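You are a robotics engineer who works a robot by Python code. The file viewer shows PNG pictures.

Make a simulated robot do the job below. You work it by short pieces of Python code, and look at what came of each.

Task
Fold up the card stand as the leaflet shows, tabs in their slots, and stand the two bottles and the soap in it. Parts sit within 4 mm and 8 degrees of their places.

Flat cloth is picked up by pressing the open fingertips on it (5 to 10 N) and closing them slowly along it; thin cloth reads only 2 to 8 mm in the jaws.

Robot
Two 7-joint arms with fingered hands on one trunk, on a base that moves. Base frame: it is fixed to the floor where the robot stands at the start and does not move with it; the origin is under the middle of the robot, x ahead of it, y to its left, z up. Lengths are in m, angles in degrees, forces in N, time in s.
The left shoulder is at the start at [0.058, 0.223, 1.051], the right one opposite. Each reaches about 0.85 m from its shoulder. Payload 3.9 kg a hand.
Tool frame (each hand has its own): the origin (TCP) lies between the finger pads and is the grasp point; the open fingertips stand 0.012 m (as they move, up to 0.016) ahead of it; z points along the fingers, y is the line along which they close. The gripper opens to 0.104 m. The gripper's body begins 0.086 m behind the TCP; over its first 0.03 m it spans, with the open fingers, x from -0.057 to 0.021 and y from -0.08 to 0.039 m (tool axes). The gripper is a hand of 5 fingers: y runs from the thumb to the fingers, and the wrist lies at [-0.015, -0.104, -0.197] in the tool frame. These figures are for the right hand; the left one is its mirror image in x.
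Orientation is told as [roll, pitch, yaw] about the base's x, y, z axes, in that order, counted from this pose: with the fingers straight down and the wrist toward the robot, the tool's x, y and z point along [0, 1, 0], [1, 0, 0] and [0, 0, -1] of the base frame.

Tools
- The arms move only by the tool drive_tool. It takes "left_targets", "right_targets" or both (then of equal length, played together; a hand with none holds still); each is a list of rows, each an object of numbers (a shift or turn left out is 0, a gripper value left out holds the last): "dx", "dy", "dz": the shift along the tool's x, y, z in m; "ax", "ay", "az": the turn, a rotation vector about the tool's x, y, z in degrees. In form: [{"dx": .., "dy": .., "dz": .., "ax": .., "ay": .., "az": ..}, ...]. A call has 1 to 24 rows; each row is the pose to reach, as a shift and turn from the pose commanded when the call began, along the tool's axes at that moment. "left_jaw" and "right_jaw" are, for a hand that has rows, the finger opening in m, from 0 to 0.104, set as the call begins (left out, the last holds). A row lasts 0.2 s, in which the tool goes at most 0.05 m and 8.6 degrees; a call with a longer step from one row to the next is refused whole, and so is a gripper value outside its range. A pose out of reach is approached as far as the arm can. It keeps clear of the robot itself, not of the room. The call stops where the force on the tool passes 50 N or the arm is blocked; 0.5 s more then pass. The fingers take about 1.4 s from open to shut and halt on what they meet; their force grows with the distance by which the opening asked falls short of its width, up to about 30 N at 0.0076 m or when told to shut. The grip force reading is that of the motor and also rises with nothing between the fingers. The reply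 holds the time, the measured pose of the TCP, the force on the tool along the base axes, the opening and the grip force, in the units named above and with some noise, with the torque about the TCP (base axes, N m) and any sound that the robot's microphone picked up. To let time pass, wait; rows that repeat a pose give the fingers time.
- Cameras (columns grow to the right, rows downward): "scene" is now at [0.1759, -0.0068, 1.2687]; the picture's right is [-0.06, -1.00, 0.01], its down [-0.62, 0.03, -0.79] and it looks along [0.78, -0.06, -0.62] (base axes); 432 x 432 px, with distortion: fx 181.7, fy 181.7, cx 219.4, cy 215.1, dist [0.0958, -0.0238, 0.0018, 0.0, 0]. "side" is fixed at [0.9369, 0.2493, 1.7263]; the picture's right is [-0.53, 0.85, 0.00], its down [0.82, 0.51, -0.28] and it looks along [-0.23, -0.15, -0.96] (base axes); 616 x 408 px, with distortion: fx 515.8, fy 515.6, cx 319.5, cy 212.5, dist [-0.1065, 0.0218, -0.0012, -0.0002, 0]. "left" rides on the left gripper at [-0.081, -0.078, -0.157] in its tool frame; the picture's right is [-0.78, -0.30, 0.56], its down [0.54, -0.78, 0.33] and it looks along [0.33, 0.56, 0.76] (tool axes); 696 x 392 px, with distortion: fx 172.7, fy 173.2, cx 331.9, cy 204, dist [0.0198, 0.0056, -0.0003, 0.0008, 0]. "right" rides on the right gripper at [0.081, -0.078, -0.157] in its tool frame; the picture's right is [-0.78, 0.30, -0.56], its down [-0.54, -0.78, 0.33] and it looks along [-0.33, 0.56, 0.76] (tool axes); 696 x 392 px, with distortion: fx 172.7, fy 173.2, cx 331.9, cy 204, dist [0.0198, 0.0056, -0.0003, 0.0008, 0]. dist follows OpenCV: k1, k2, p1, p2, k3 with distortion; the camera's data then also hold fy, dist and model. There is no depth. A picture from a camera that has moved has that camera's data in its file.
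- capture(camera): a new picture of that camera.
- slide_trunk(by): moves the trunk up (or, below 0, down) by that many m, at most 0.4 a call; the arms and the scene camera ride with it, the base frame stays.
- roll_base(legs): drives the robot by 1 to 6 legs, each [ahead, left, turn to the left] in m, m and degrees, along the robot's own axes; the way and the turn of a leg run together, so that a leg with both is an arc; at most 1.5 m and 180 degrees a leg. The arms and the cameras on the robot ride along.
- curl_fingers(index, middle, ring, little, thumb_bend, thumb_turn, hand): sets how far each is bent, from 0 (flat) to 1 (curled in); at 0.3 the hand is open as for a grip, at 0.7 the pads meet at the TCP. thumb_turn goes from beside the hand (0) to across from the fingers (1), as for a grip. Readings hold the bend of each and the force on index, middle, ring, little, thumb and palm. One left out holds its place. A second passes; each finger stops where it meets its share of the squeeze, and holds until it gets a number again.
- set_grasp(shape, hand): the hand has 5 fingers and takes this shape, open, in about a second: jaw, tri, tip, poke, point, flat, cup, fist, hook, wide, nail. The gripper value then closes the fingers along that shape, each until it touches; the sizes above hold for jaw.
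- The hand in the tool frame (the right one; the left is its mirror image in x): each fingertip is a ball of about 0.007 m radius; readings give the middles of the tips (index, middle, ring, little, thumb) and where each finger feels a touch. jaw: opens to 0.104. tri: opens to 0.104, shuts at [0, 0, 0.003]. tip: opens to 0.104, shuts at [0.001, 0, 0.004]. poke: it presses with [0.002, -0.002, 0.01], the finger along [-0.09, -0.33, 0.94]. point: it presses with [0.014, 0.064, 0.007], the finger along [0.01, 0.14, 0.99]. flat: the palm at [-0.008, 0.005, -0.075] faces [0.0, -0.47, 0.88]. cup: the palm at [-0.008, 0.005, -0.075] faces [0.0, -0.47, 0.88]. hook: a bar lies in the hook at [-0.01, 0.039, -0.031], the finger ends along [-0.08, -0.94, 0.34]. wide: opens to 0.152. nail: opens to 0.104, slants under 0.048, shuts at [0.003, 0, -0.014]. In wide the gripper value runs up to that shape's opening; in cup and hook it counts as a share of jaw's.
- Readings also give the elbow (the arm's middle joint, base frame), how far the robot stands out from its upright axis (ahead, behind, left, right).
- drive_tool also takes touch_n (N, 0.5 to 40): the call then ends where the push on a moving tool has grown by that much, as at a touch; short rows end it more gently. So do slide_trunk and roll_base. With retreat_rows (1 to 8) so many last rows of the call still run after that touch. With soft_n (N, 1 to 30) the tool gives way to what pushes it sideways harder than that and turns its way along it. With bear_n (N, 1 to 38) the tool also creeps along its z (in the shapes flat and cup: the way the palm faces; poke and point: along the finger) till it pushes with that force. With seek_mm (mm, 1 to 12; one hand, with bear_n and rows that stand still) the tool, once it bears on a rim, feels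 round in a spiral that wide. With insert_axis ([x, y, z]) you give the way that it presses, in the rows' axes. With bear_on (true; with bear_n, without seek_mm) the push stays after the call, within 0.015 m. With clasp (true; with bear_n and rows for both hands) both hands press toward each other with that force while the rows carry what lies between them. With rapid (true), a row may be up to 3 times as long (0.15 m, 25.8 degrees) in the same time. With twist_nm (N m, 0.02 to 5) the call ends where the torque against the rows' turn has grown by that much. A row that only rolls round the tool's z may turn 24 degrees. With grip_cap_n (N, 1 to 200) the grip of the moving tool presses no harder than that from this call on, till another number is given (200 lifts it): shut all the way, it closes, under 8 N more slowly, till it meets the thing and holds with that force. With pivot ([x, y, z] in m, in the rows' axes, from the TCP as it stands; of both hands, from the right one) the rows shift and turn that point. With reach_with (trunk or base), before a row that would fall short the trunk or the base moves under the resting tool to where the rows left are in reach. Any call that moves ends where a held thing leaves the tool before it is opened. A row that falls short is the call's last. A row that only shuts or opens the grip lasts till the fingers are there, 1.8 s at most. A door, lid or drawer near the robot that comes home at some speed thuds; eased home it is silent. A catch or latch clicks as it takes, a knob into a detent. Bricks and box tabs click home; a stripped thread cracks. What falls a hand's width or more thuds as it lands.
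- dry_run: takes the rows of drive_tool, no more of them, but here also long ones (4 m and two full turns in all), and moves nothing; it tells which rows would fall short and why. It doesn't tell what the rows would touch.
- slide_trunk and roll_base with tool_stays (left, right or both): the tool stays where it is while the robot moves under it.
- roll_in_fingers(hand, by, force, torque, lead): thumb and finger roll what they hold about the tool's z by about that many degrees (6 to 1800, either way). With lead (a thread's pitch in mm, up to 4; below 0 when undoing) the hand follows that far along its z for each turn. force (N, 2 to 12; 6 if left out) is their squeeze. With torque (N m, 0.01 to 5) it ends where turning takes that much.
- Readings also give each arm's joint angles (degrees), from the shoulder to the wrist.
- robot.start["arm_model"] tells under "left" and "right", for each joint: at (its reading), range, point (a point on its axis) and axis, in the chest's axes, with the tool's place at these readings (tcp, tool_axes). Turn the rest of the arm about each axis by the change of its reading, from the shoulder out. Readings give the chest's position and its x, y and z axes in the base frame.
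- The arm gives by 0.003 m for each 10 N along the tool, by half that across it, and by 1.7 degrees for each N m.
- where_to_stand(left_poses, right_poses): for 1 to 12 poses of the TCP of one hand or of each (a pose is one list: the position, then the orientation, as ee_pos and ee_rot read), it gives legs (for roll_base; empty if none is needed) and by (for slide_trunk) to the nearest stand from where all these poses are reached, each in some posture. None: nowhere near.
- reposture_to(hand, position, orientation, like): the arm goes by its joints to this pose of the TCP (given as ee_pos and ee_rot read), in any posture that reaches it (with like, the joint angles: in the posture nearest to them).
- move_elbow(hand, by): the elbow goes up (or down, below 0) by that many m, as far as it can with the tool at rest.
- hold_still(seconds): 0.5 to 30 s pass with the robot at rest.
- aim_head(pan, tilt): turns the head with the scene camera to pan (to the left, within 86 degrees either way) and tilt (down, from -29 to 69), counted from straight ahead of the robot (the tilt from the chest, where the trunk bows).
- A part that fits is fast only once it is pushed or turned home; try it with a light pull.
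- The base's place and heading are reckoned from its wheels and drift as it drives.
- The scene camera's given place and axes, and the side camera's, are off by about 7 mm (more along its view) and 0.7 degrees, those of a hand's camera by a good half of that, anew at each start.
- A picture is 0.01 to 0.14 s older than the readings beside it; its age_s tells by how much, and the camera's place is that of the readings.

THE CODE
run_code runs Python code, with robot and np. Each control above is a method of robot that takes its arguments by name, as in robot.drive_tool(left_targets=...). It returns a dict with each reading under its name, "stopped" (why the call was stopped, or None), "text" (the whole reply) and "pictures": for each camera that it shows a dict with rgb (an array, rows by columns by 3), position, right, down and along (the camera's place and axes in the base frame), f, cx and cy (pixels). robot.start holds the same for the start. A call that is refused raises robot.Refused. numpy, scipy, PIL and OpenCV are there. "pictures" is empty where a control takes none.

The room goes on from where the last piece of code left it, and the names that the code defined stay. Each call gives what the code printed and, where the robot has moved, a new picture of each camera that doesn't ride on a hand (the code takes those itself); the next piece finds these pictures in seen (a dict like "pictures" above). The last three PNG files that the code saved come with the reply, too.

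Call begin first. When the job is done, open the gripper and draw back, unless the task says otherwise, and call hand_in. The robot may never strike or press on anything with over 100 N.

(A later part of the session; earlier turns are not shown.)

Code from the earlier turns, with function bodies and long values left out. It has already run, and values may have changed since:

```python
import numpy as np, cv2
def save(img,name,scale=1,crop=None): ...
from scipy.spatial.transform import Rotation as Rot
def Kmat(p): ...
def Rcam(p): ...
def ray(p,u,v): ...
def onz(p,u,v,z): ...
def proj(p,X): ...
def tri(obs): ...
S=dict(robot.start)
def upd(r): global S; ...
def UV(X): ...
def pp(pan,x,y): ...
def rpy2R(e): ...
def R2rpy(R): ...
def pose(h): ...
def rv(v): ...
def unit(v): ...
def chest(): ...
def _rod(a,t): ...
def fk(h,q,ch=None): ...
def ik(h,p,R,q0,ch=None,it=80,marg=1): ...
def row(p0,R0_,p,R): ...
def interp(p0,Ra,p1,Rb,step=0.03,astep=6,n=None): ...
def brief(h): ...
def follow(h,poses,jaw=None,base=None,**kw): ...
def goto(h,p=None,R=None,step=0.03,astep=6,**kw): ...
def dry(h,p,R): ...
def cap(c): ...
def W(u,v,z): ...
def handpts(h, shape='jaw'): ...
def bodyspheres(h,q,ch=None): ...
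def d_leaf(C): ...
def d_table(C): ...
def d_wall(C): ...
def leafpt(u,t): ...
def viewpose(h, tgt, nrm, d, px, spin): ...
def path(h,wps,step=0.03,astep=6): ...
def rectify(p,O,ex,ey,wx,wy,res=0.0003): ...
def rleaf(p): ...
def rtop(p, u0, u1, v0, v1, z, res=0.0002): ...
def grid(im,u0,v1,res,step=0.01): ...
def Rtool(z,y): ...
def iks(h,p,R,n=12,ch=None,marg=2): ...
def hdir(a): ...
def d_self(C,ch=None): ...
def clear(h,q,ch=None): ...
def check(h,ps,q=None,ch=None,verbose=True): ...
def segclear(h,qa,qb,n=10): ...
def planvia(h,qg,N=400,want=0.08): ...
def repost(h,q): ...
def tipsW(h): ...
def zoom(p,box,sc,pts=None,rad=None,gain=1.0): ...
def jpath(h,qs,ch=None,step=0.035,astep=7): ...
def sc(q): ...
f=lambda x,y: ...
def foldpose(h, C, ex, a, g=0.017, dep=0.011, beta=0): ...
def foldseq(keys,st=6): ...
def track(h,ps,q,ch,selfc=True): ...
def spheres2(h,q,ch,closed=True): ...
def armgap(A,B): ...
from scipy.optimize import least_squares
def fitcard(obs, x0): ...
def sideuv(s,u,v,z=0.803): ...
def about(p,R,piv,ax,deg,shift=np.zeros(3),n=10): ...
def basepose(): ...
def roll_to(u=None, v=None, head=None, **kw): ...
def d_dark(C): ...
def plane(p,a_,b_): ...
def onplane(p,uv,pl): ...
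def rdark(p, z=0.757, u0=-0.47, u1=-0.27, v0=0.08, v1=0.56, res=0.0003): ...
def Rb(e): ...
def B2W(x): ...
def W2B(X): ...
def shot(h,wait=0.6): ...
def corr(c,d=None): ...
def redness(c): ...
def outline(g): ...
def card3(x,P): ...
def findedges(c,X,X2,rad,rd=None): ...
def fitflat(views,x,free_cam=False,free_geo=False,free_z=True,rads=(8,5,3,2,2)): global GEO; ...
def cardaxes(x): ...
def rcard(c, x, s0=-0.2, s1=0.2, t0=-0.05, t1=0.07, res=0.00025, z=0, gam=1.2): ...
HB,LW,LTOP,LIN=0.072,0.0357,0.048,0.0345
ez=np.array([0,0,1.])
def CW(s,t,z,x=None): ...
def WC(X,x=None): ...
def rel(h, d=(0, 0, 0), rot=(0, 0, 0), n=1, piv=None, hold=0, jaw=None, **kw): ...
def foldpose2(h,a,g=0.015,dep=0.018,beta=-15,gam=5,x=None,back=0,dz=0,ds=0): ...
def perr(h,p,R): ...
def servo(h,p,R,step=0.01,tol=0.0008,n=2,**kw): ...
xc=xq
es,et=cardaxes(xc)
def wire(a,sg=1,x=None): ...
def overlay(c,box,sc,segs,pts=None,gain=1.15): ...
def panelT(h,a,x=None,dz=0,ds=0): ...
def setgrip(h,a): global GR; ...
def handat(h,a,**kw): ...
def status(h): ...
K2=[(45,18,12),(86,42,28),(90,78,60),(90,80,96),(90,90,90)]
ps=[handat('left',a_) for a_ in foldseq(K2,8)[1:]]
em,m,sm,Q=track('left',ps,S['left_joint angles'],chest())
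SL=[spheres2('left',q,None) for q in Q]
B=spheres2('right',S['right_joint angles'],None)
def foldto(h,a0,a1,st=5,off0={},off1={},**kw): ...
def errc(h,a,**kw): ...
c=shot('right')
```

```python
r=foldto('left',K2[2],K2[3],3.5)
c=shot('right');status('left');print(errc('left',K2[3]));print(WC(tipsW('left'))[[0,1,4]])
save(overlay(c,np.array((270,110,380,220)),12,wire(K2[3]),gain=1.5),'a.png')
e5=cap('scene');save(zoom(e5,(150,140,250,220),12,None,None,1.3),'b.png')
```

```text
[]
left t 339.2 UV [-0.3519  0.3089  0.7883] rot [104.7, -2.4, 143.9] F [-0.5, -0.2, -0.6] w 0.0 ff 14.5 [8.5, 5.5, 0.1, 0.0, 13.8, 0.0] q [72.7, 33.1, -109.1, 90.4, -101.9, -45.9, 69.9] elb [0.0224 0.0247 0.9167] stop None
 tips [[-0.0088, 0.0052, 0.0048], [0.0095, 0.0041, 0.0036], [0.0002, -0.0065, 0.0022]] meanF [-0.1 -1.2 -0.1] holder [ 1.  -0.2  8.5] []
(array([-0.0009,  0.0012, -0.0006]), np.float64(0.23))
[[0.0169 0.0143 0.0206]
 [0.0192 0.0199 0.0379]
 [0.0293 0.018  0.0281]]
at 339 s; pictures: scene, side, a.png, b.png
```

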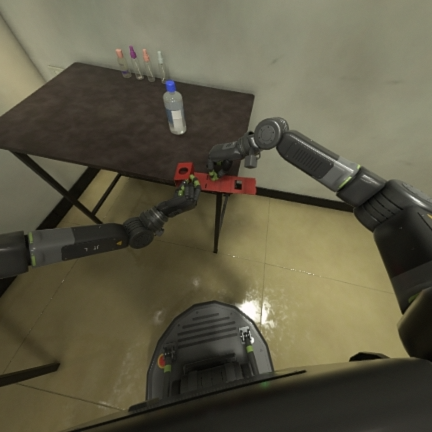

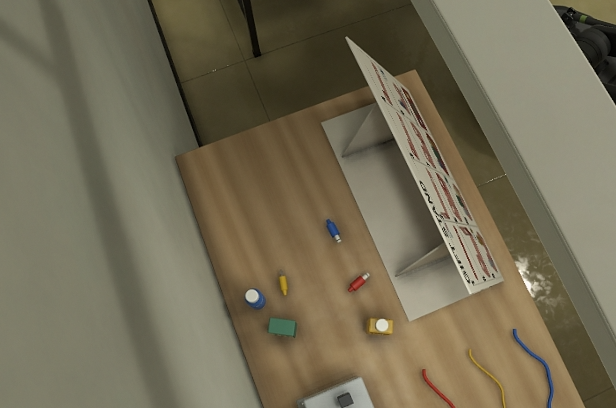

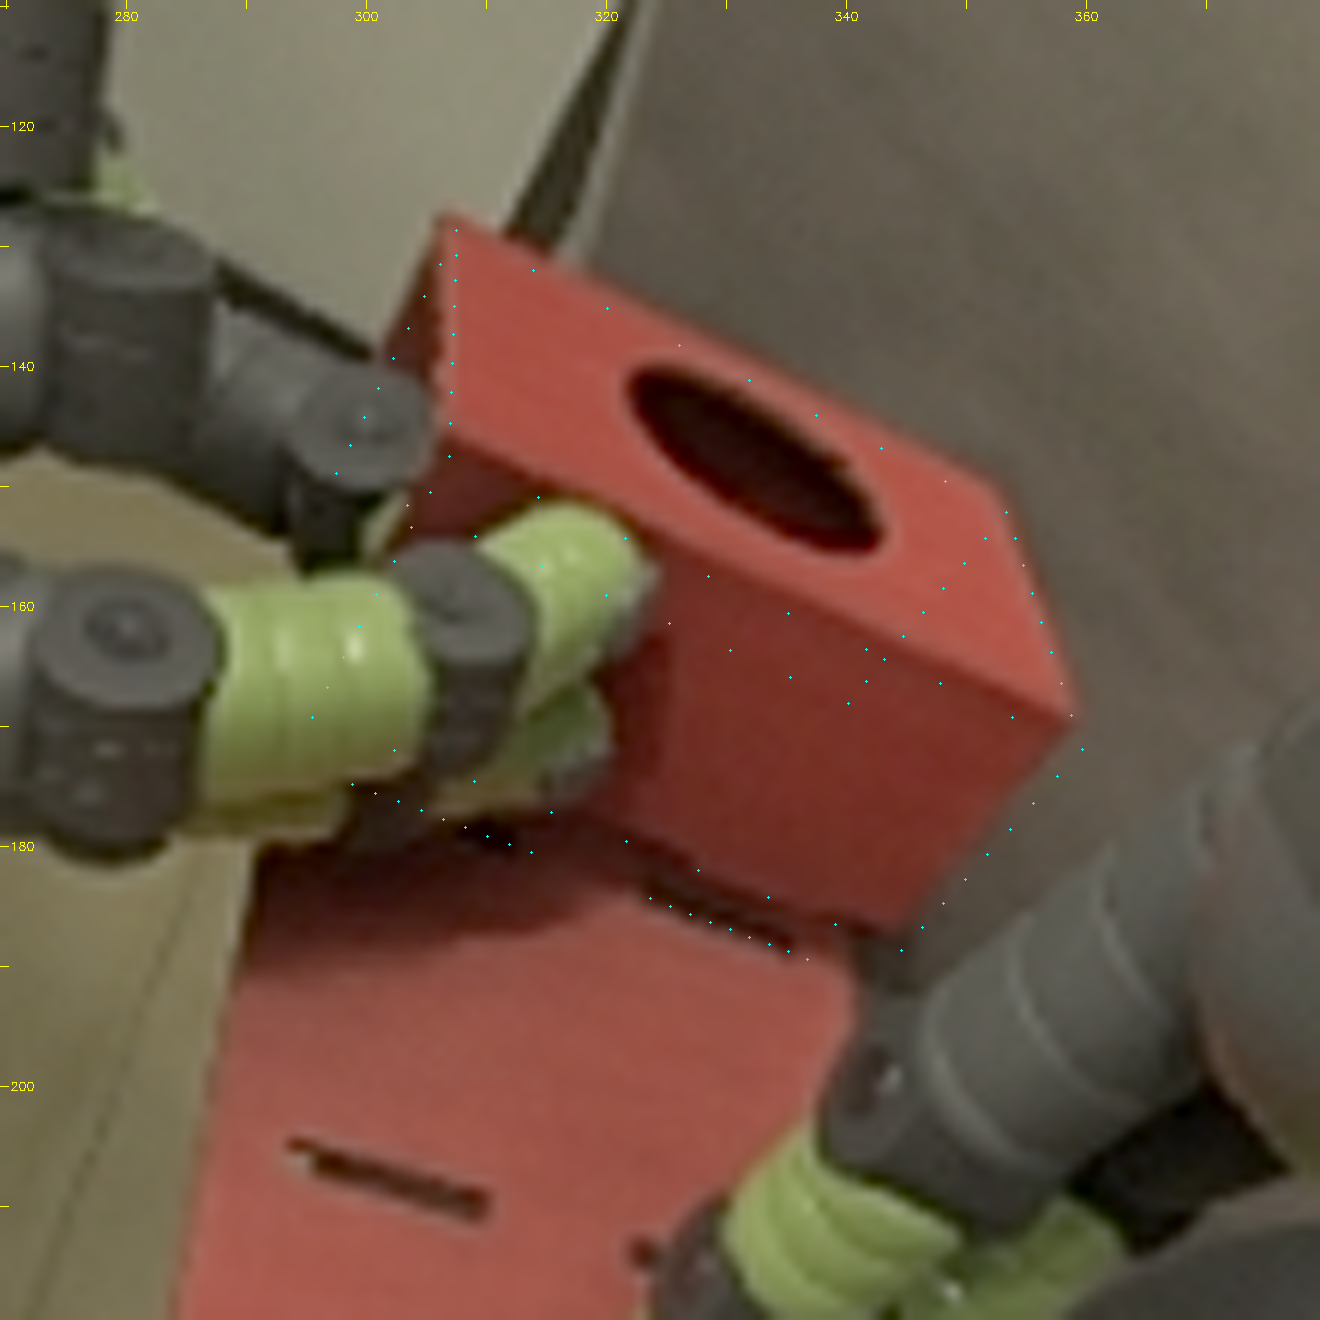

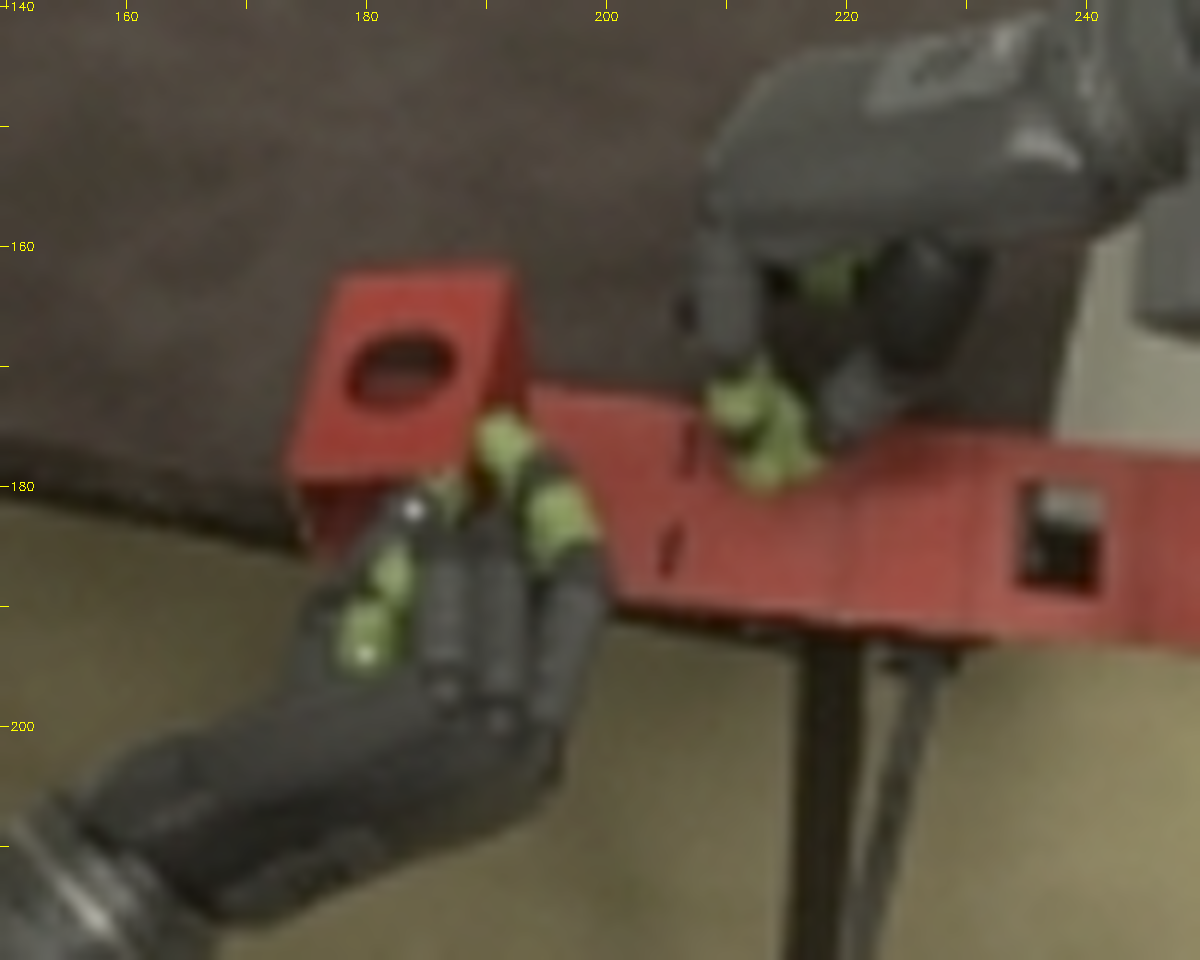

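```python
r=foldto('left',K2[3],K2[4],1.2,off1=dict(dz=0.0025),touch_n=4)
c=shot('right');status('left');print(errc('left',K2[4]));print(WC(tipsW('left'))[[0,1,4]])
save(overlay(c,np.array((280,120,370,215)),14,wire(K2[4]),gain=1.7),'a.png')
```

```text
[]
left t 342.1 UV [-0.3541  0.3066  0.7821] rot [104.2, 1.3, 144.3] F [-1.3, -0.1, -0.2] w 0.0 ff 15.0 [9.4, 5.6, 0.1, 0.0, 14.7, 0.0] q [73.1, 33.7, -109.2, 91.1, -101.0, -43.1, 66.9] elb [0.0237 0.02   0.9195] stop None
 tips [[-0.0101, 0.0032, 0.0046], [0.0102, 0.0049, 0.0046], [-0.0007, -0.007, 0.0022]] meanF [-0.4  0.2  0.3] holder [ 0.7 -0.5  8.1] []
(array([ 0.0009, -0.0012,  0.0016]), np.float64(0.39))
[[0.0215 0.0117 0.0127]
 [0.0198 0.0168 0.0323]
 [0.0319 0.0154 0.0214]]
at 342 s; pictures: scene, side, a.png
```

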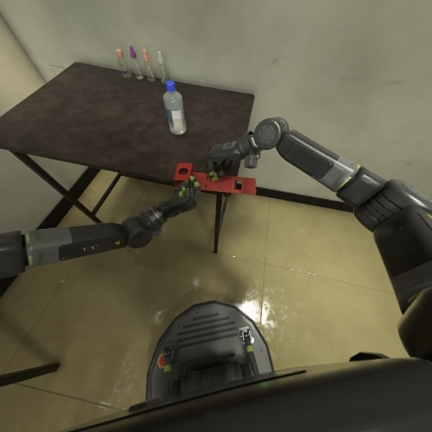

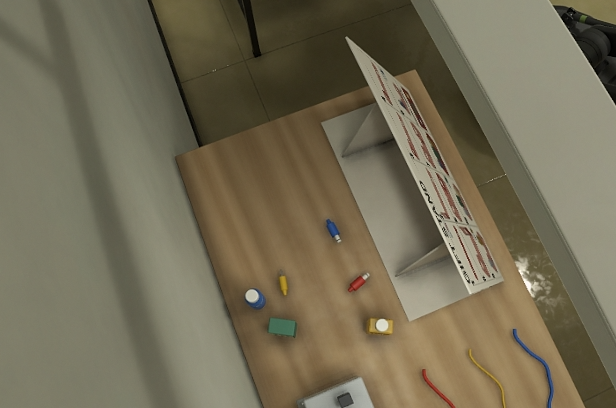

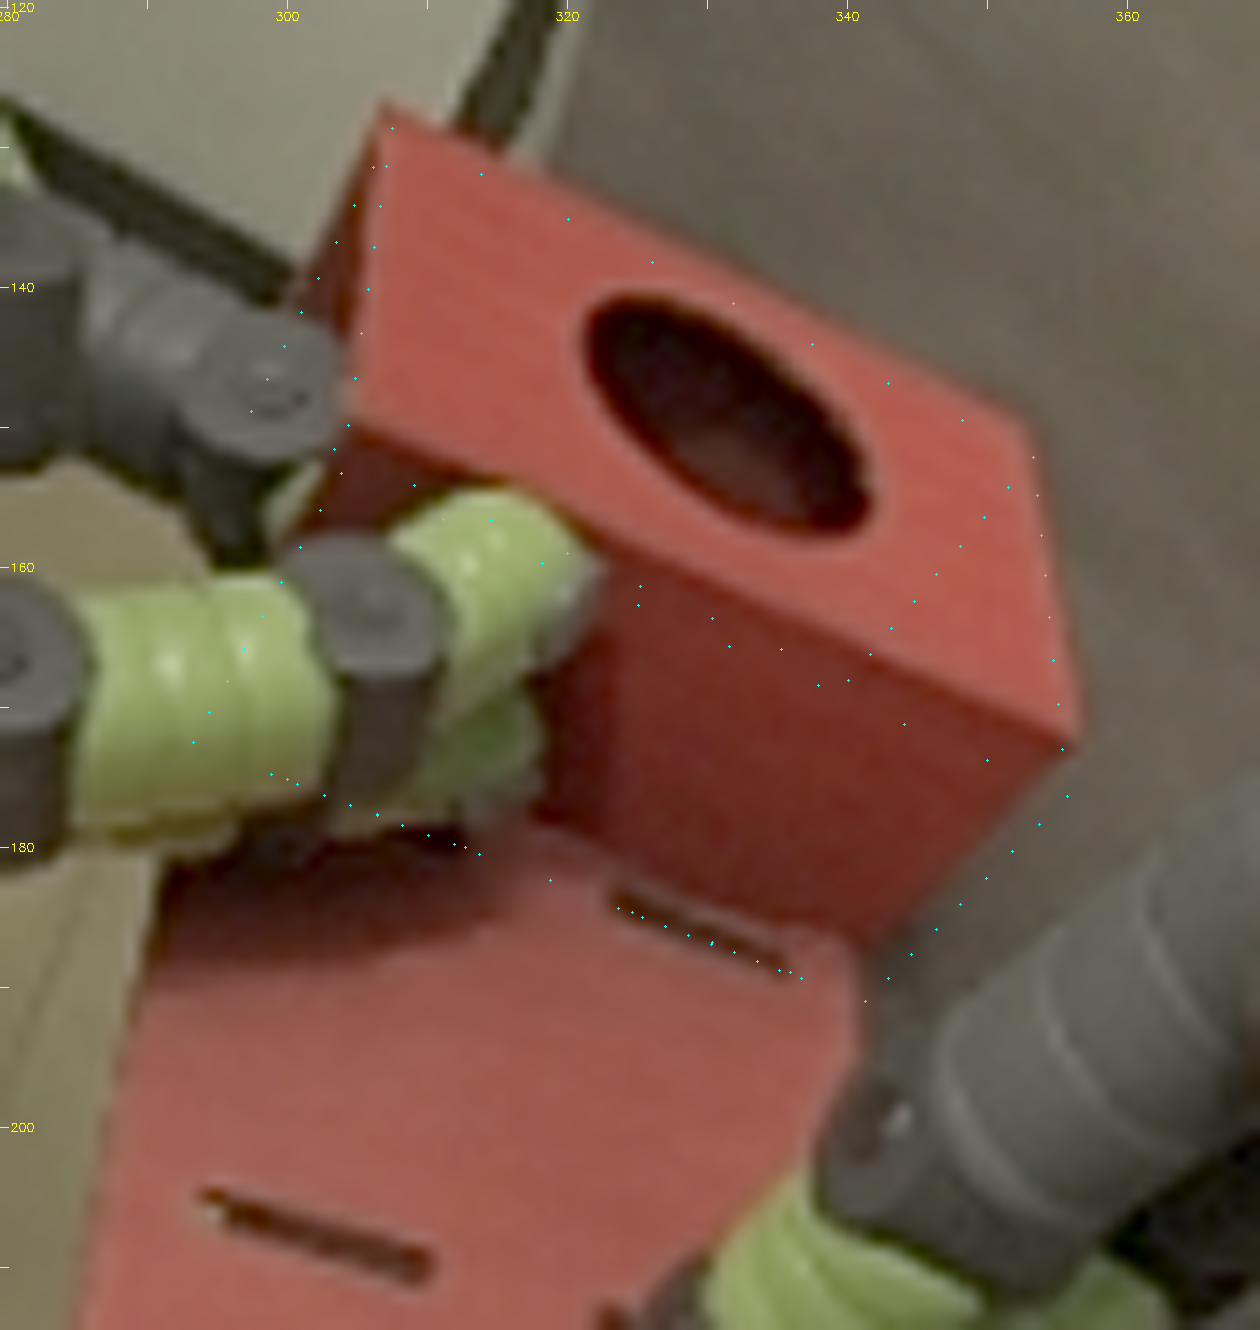

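```python
axf=np.cross(es,ez)
r=rel('left',-0.002*es+0.0007*ez,-5*axf,n=6,hold=1)
print([l for l in r['text'].split('\n') if not l.startswith(('left','right','clock','trunk','robot x','stands','chest','head'))])
c=shot('right');status('left');print(errc('left',K2[4]));print(WC(tipsW('left'))[[0,1,4]])
save(overlay(c,np.array((280,120,370,215)),14,wire(K2[4]),gain=1.7),'a.png')
```

```text
[]
left t 344.3 UV [-0.3536  0.3085  0.7836] rot [104.7, -3.7, 144.1] F [-1.7, -0.5, -0.6] w 0.0 ff 14.7 [9.2, 5.1, 0.1, 0.1, 14.4, 0.0] q [71.6, 32.5, -108.7, 89.3, -102.3, -47.1, 71.0] elb [0.0204 0.0275 0.9119] stop None
 tips [[-0.0084, 0.0045, 0.0036], [0.009, 0.0046, 0.0039], [0.0003, -0.0068, 0.0036]] meanF [ 0.3 -0.7 -0.2] holder [ 0.8 -0.3  8.7] []
(array([-0.0009, -0.0006,  0.0031]), np.float64(5.08))
[[0.0178 0.0138 0.016 ]
 [0.0191 0.0178 0.0329]
 [0.0297 0.015  0.0237]]
at 344 s; pictures: scene, side, a.png
```

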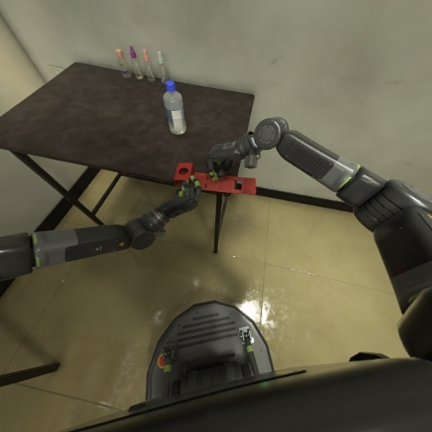

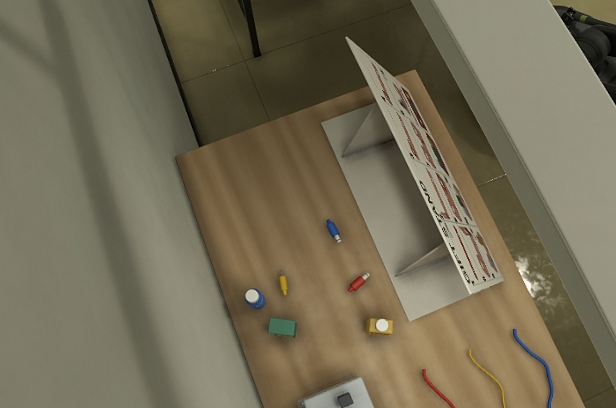

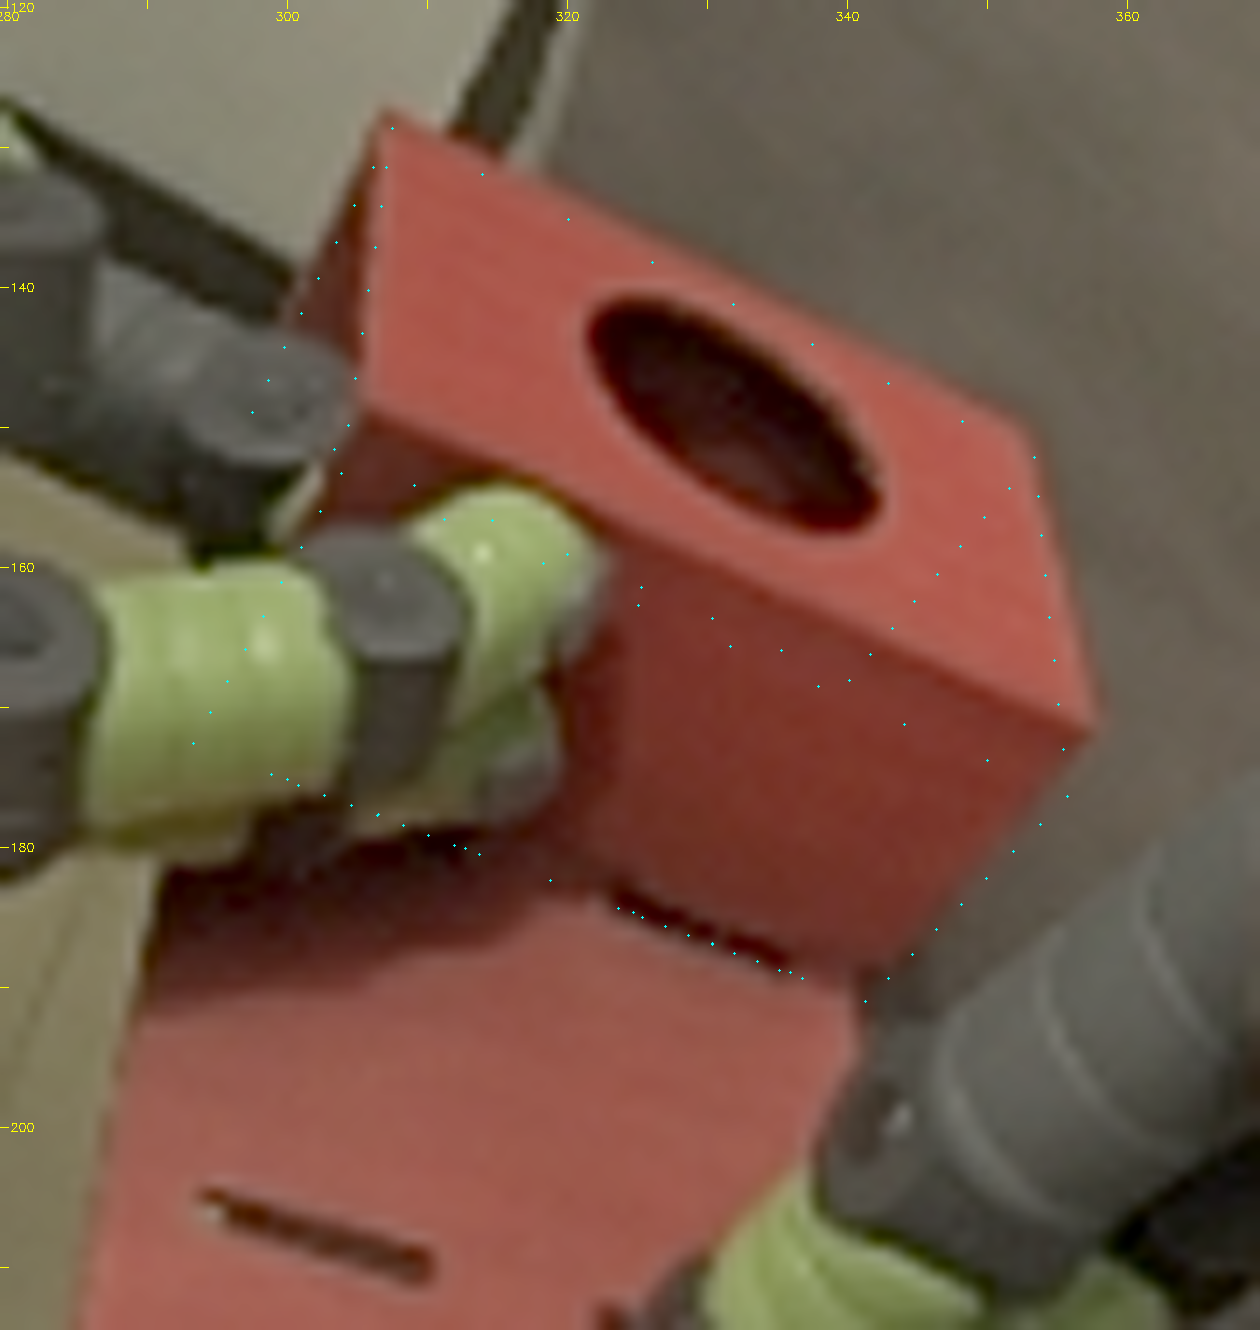

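```python
def extra(r): print([l for l in r['text'].split('\n') if not l.startswith(('left','right','clock','trunk','robot x','stands','chest','head'))])
r=rel('left',-0.0003*es-0.0055*ez,n=11,hold=1,touch_n=5);extra(r)
c=shot('right');status('left');print(errc('left',K2[4]));print(WC(tipsW('left'))[[0,1,4]])
save(overlay(c,np.array((280,120,370,215)),14,wire(K2[4]),gain=1.7),'a.png')
```

```text
['heard: click, click']
left t 347.7 UV [-0.3518  0.3092  0.7811] rot [104.8, -4.0, 144.1] F [0.2, 0.8, 4.3] w 0.0 ff 15.0 [13.0, 5.8, 0.0, 0.0, 15.3, 0.0] q [71.2, 32.0, -108.8, 88.4, -102.7, -47.7, 71.4] elb [0.0225 0.0267 0.9076] stop None
 tips [[-0.0109, 0.0031, 0.0038], [0.009, 0.0046, 0.0039], [-0.0007, -0.007, 0.0033]] meanF [-0.9  0.1  3.7] holder [ 1.1 -0.7  8.4] []
(array([-0.0014,  0.0012,  0.0006]), np.float64(5.38))
[[0.0184 0.0146 0.0111]
 [0.0187 0.0196 0.0304]
 [0.0294 0.0168 0.0201]]
at 348 s; pictures: scene, side, a.png
```

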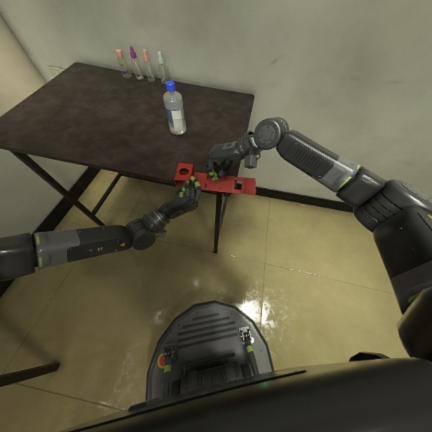

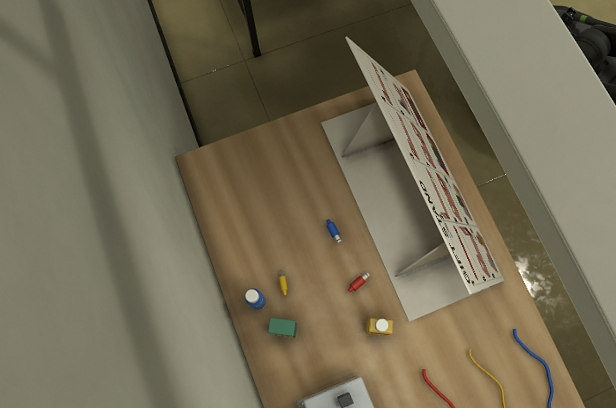

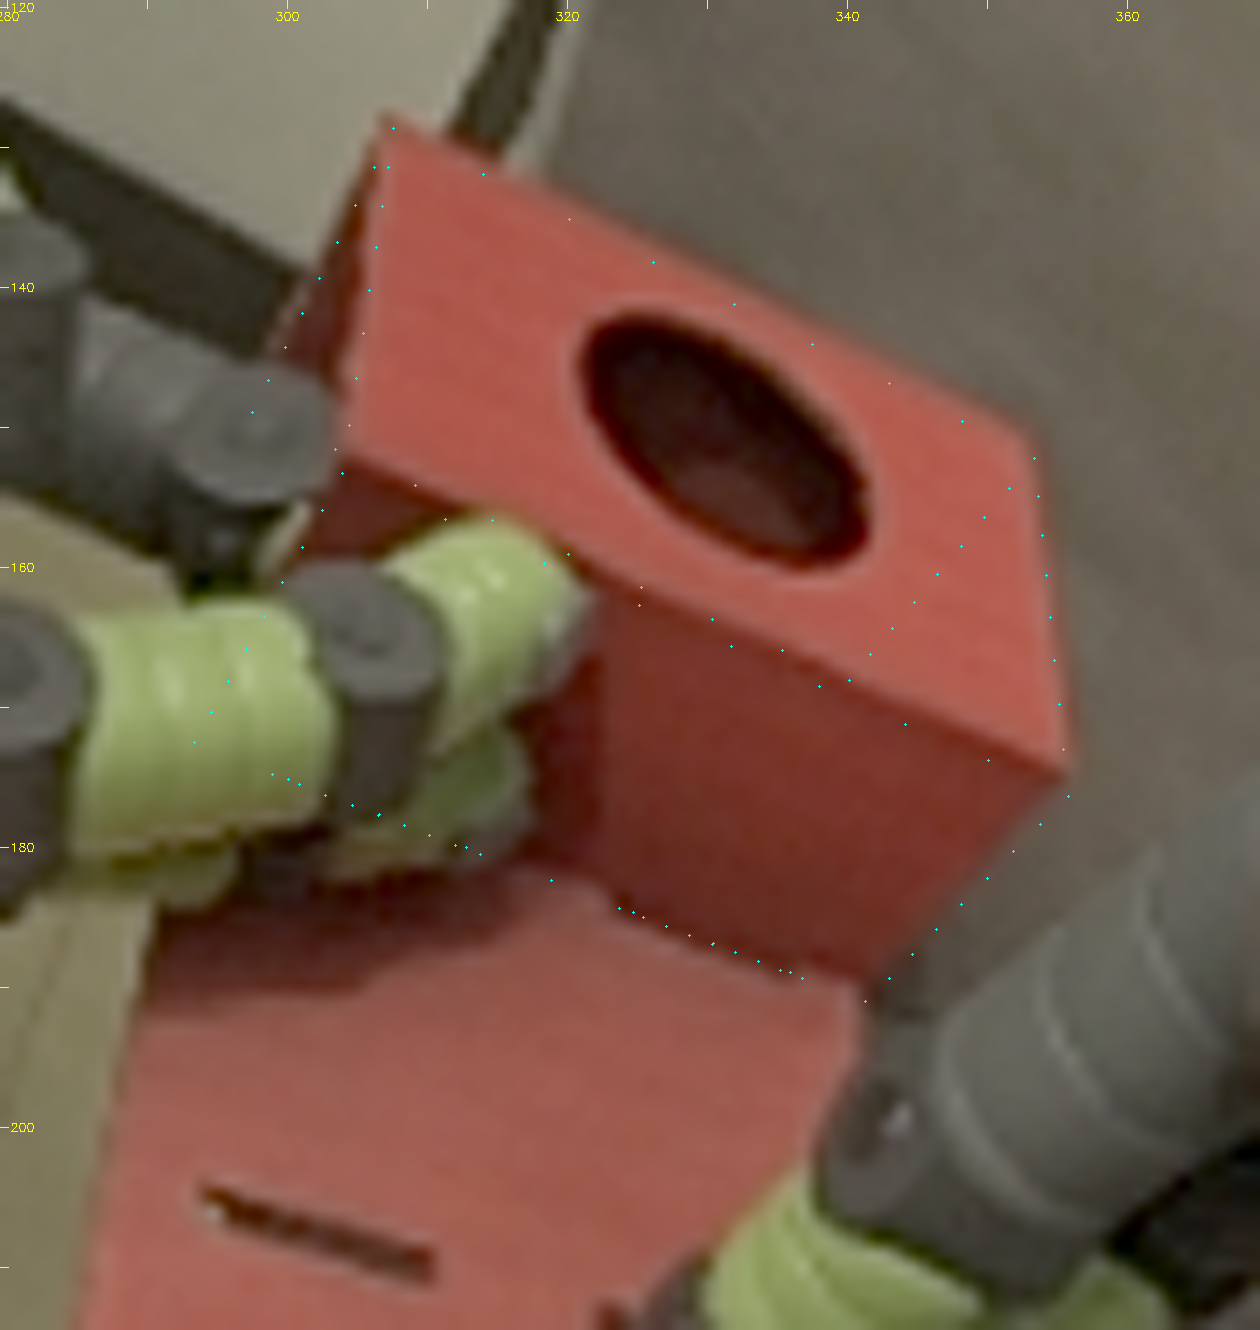

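```python
r=rel('left',0.0008*es+0.0008*ez,-2*axf,n=3,hold=1);extra(r)
r=upd(robot.drive_tool(left_targets=[{}]*4,left_jaw=0.012));extra(r);brief('left');print(WC(tipsW('left'))[[0,1,4]])
r=rel('left',0.045*et,n=12,touch_n=5);extra(r);brief('left')
c=shot('right');status('left')
save(overlay(c,np.array((270,110,380,220)),12,wire(K2[4]),gain=1.5),'a.png')
l=cap('left');save(zoom(l,(200,100,520,330),4.5,None,None,1.2),'b.png')
```

```text
[]
[]
left t 350.9 UV [-0.3512  0.3067  0.779 ] rot [105.0, -5.4, 144.0] F [-0.3, 1.9, 0.9] w 0.0122 ff 0.0 [0.1, 0.1, 0.1, 0.0, 0.1, 0.1] q [70.7, 31.7, -108.9, 87.5, -103.5, -49.2, 73.1] elb [0.0181 0.0315 0.9057] stop None
[[0.0103 0.0159 0.0123]
 [0.0132 0.0211 0.0301]
 [0.0387 0.0165 0.0176]]
[]
left t 353.6 UV [-0.3085  0.3115  0.7798] rot [105.2, -5.4, 144.0] F [1.1, 0.0, 0.2] w 0.0122 ff 0.0 [0.0, 0.0, 0.0, 0.0, 0.0, 0.0] q [68.7, 36.4, -109.7, 96.2, -102.4, -49.9, 66.3] elb [0.0448 0.015  0.903 ] stop None
left t 354.2 UV [-0.308   0.3115  0.7799] rot [105.2, -5.4, 143.9] F [-0.9, -0.1, -0.4] w 0.0122 ff 0.0 [0.0, 0.1, 0.0, 0.0, 0.1, 0.0] q [68.7, 36.5, -109.7, 96.3, -102.4, -50.0, 66.3] elb [0.0448 0.015  0.903 ] stop None
 tips [[-0.0088, 0.0137, 0.0045], [0.0099, 0.013, 0.0039], [-0.0003, -0.0139, 0.0035]] meanF [0.2 0.2 0.2] holder [ 0.6 -0.3  8.1] []
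at 354 s; pictures: scene, side, a.png, b.png
```

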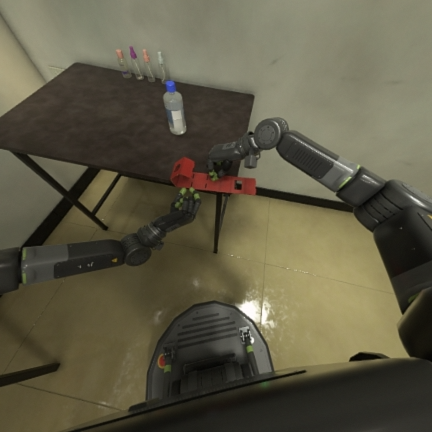

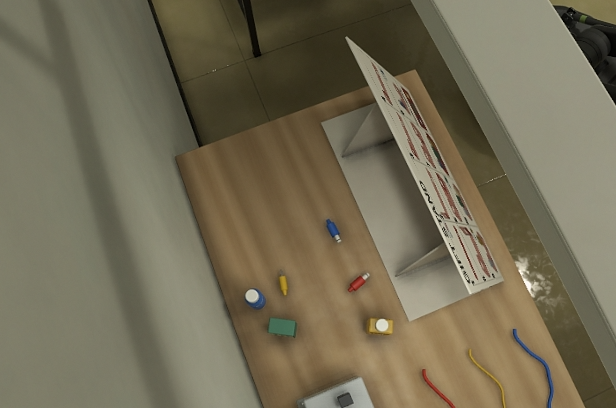

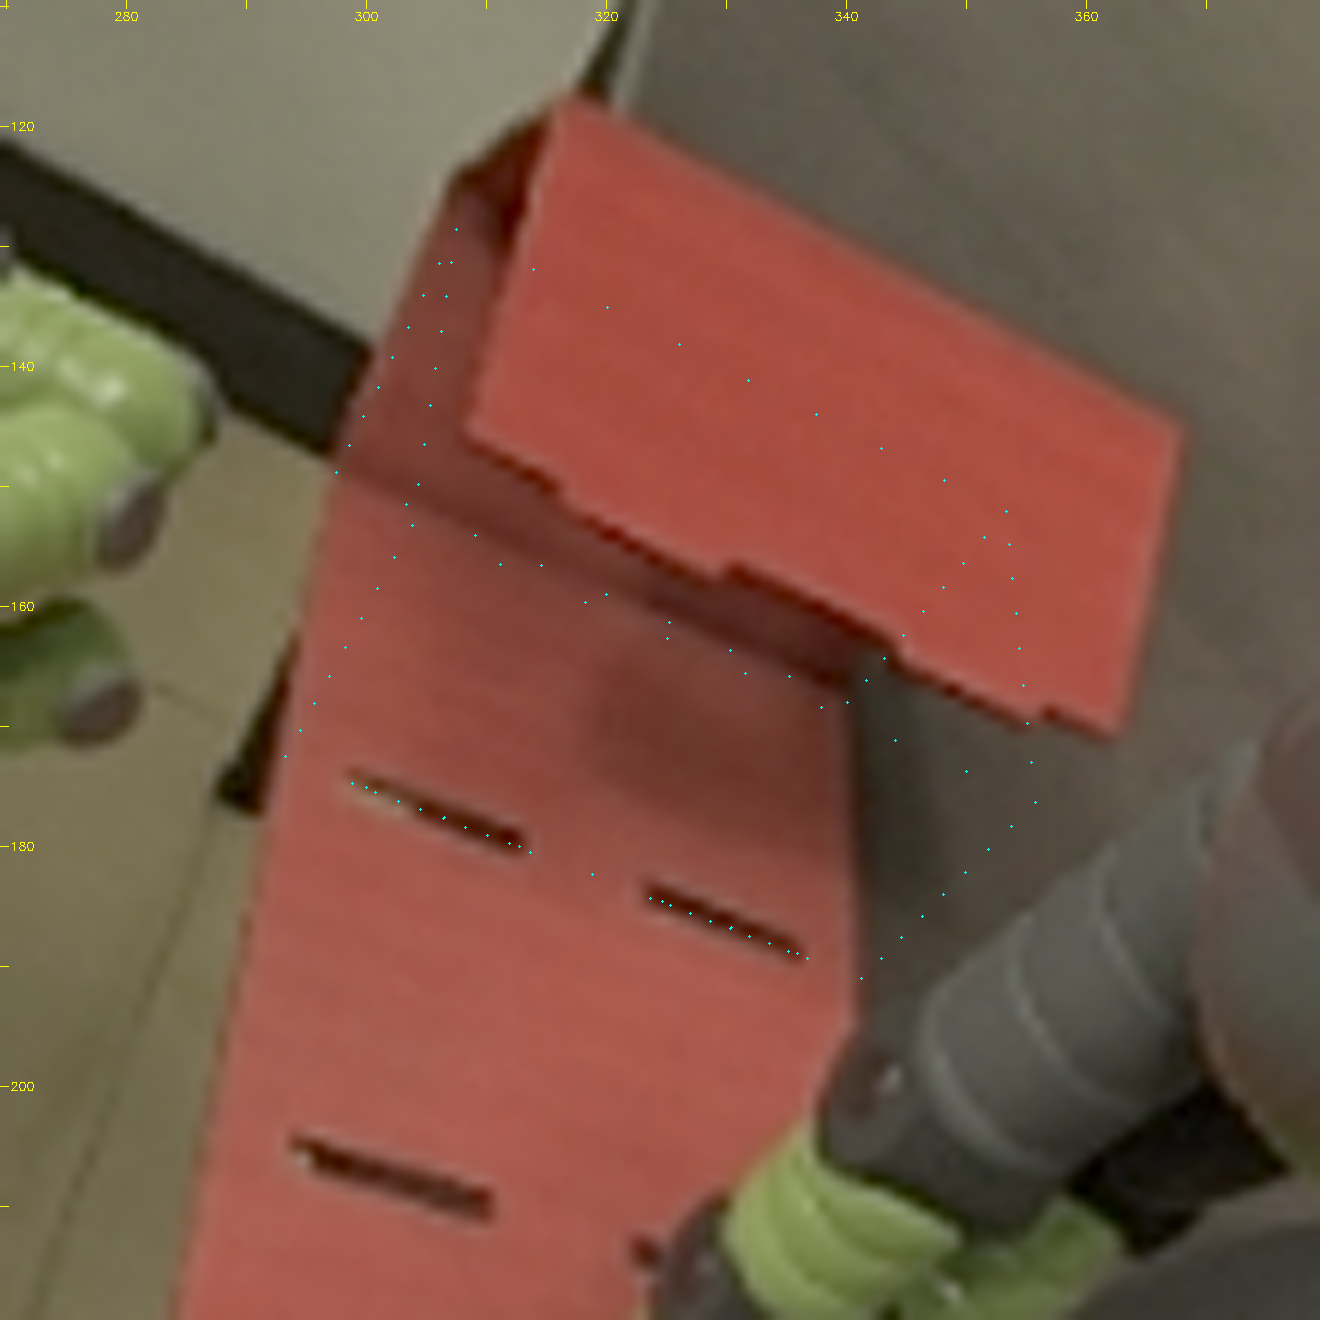

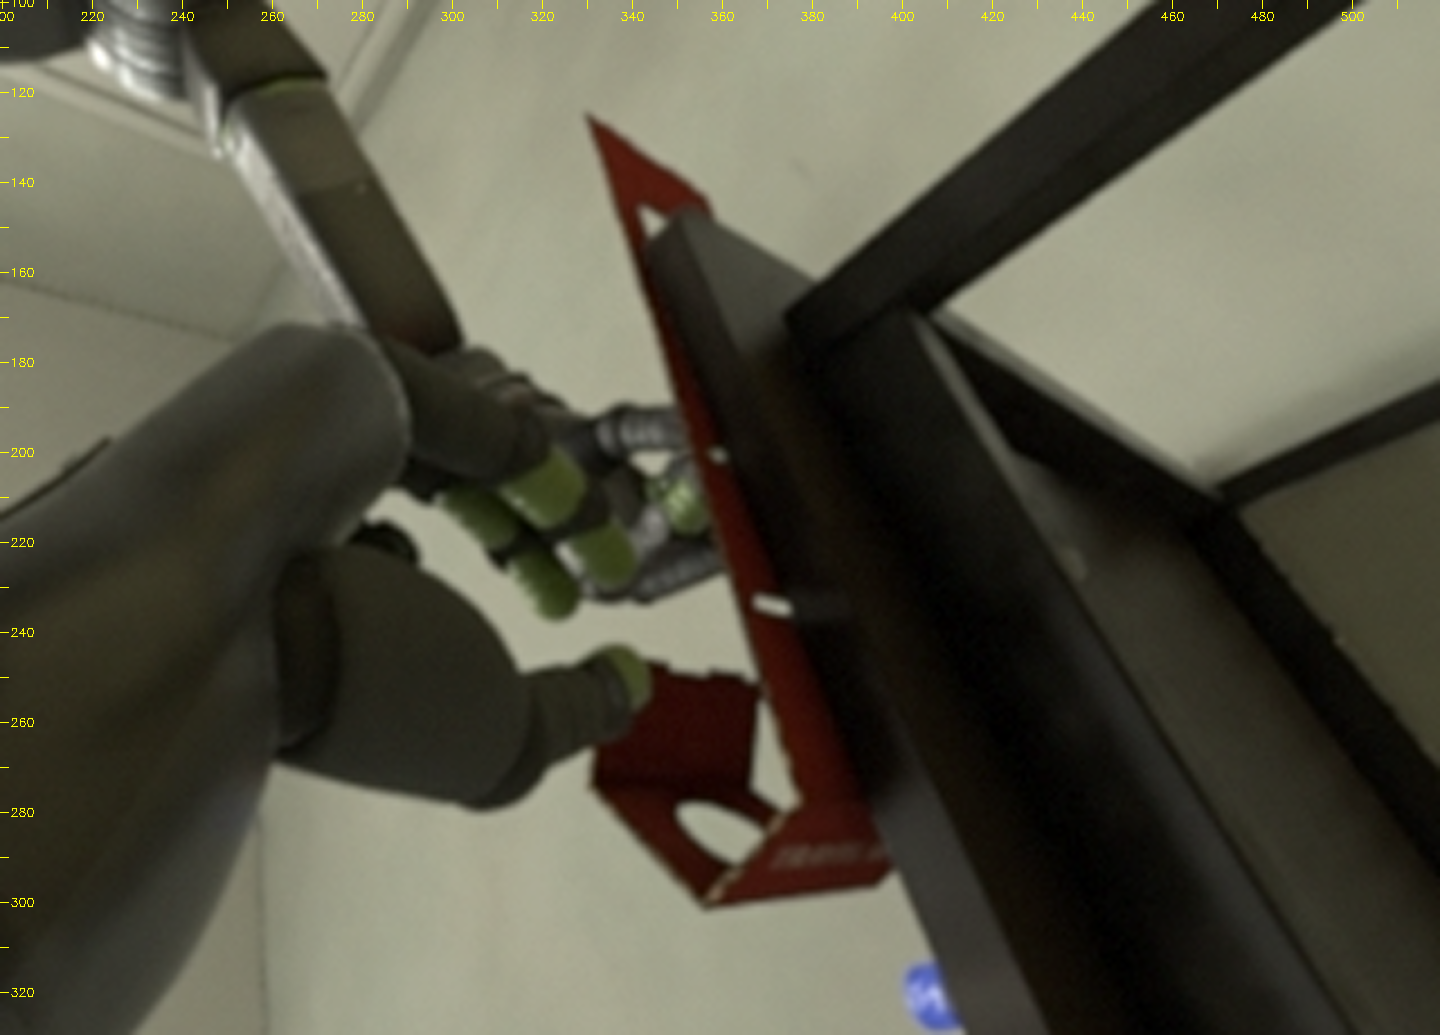

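```python
def chainpts(a,sg=1,x=None,off=0.0):
    ph=np.radians(np.cumsum(a));pts=[np.array([HB,-0.001])]
    for L_,v in zip((LW,LTOP,LIN),ph):pts.append(pts[-1]+L_*np.array([np.cos(v),np.sin(v)]))
    n=[np.array([np.sin(v),-np.cos(v)]) for v in ph]
    o=[n[0]*0,(n[0]+n[1])/(1+n[0]@n[1]),(n[1]+n[2])/(1+n[1]@n[2]),n[2]]
    return {(i,t_):CW(sg*(pts[i]+off*o[i])[0],t_*0.036,(pts[i]+off*o[i])[1],x) for i in range(4) for t_ in(1,-1)}
def fitflap(obs,a0,sg=1,x=None):
    def res(a):
        P=chainpts(a,sg,x,0.001);return np.concatenate([proj(corr(c_),P[k])[0]-uv for c_,k,uv in obs])
    o=least_squares(res,a0);print(o.x.round(1),o.fun.round(1));return o.x
xq,_,_=fitflat([c],xc,free_z=False,rads=(2,2,1.5))
af=fitflap([(c,(1,1),(307,124.5)),(c,(2,1),(316.3,117.3)),(c,(2,-1),(368.3,145.3)),(c,(3,1),(308.3,145.3)),(c,(3,-1),(362.8,170.8))],[70,70,70])
l['hand']='left';save(overlay(l,np.array((300,200,440,320)),9,wire(af)),'a.png')
```

```text
n 63 med 0.08 card [-0.3737  0.3293  0.7607] 274.89 cam [0.3211 1.6893 1.029 ] [-0.1684 -0.2383 -0.3541] geo [ 36.0634 191.0888  24.0445   1.9533   7.5981  28.3715 132.2578  15.7502 132.0735  12.7512  20.8739]
[62.  76.1 67.4] [ 0.5 -1.2  0.4 -0.3 -0.4  0.2  0.4  0.2 -0.1  0.1]
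at 354 s; pictures: a.png
```

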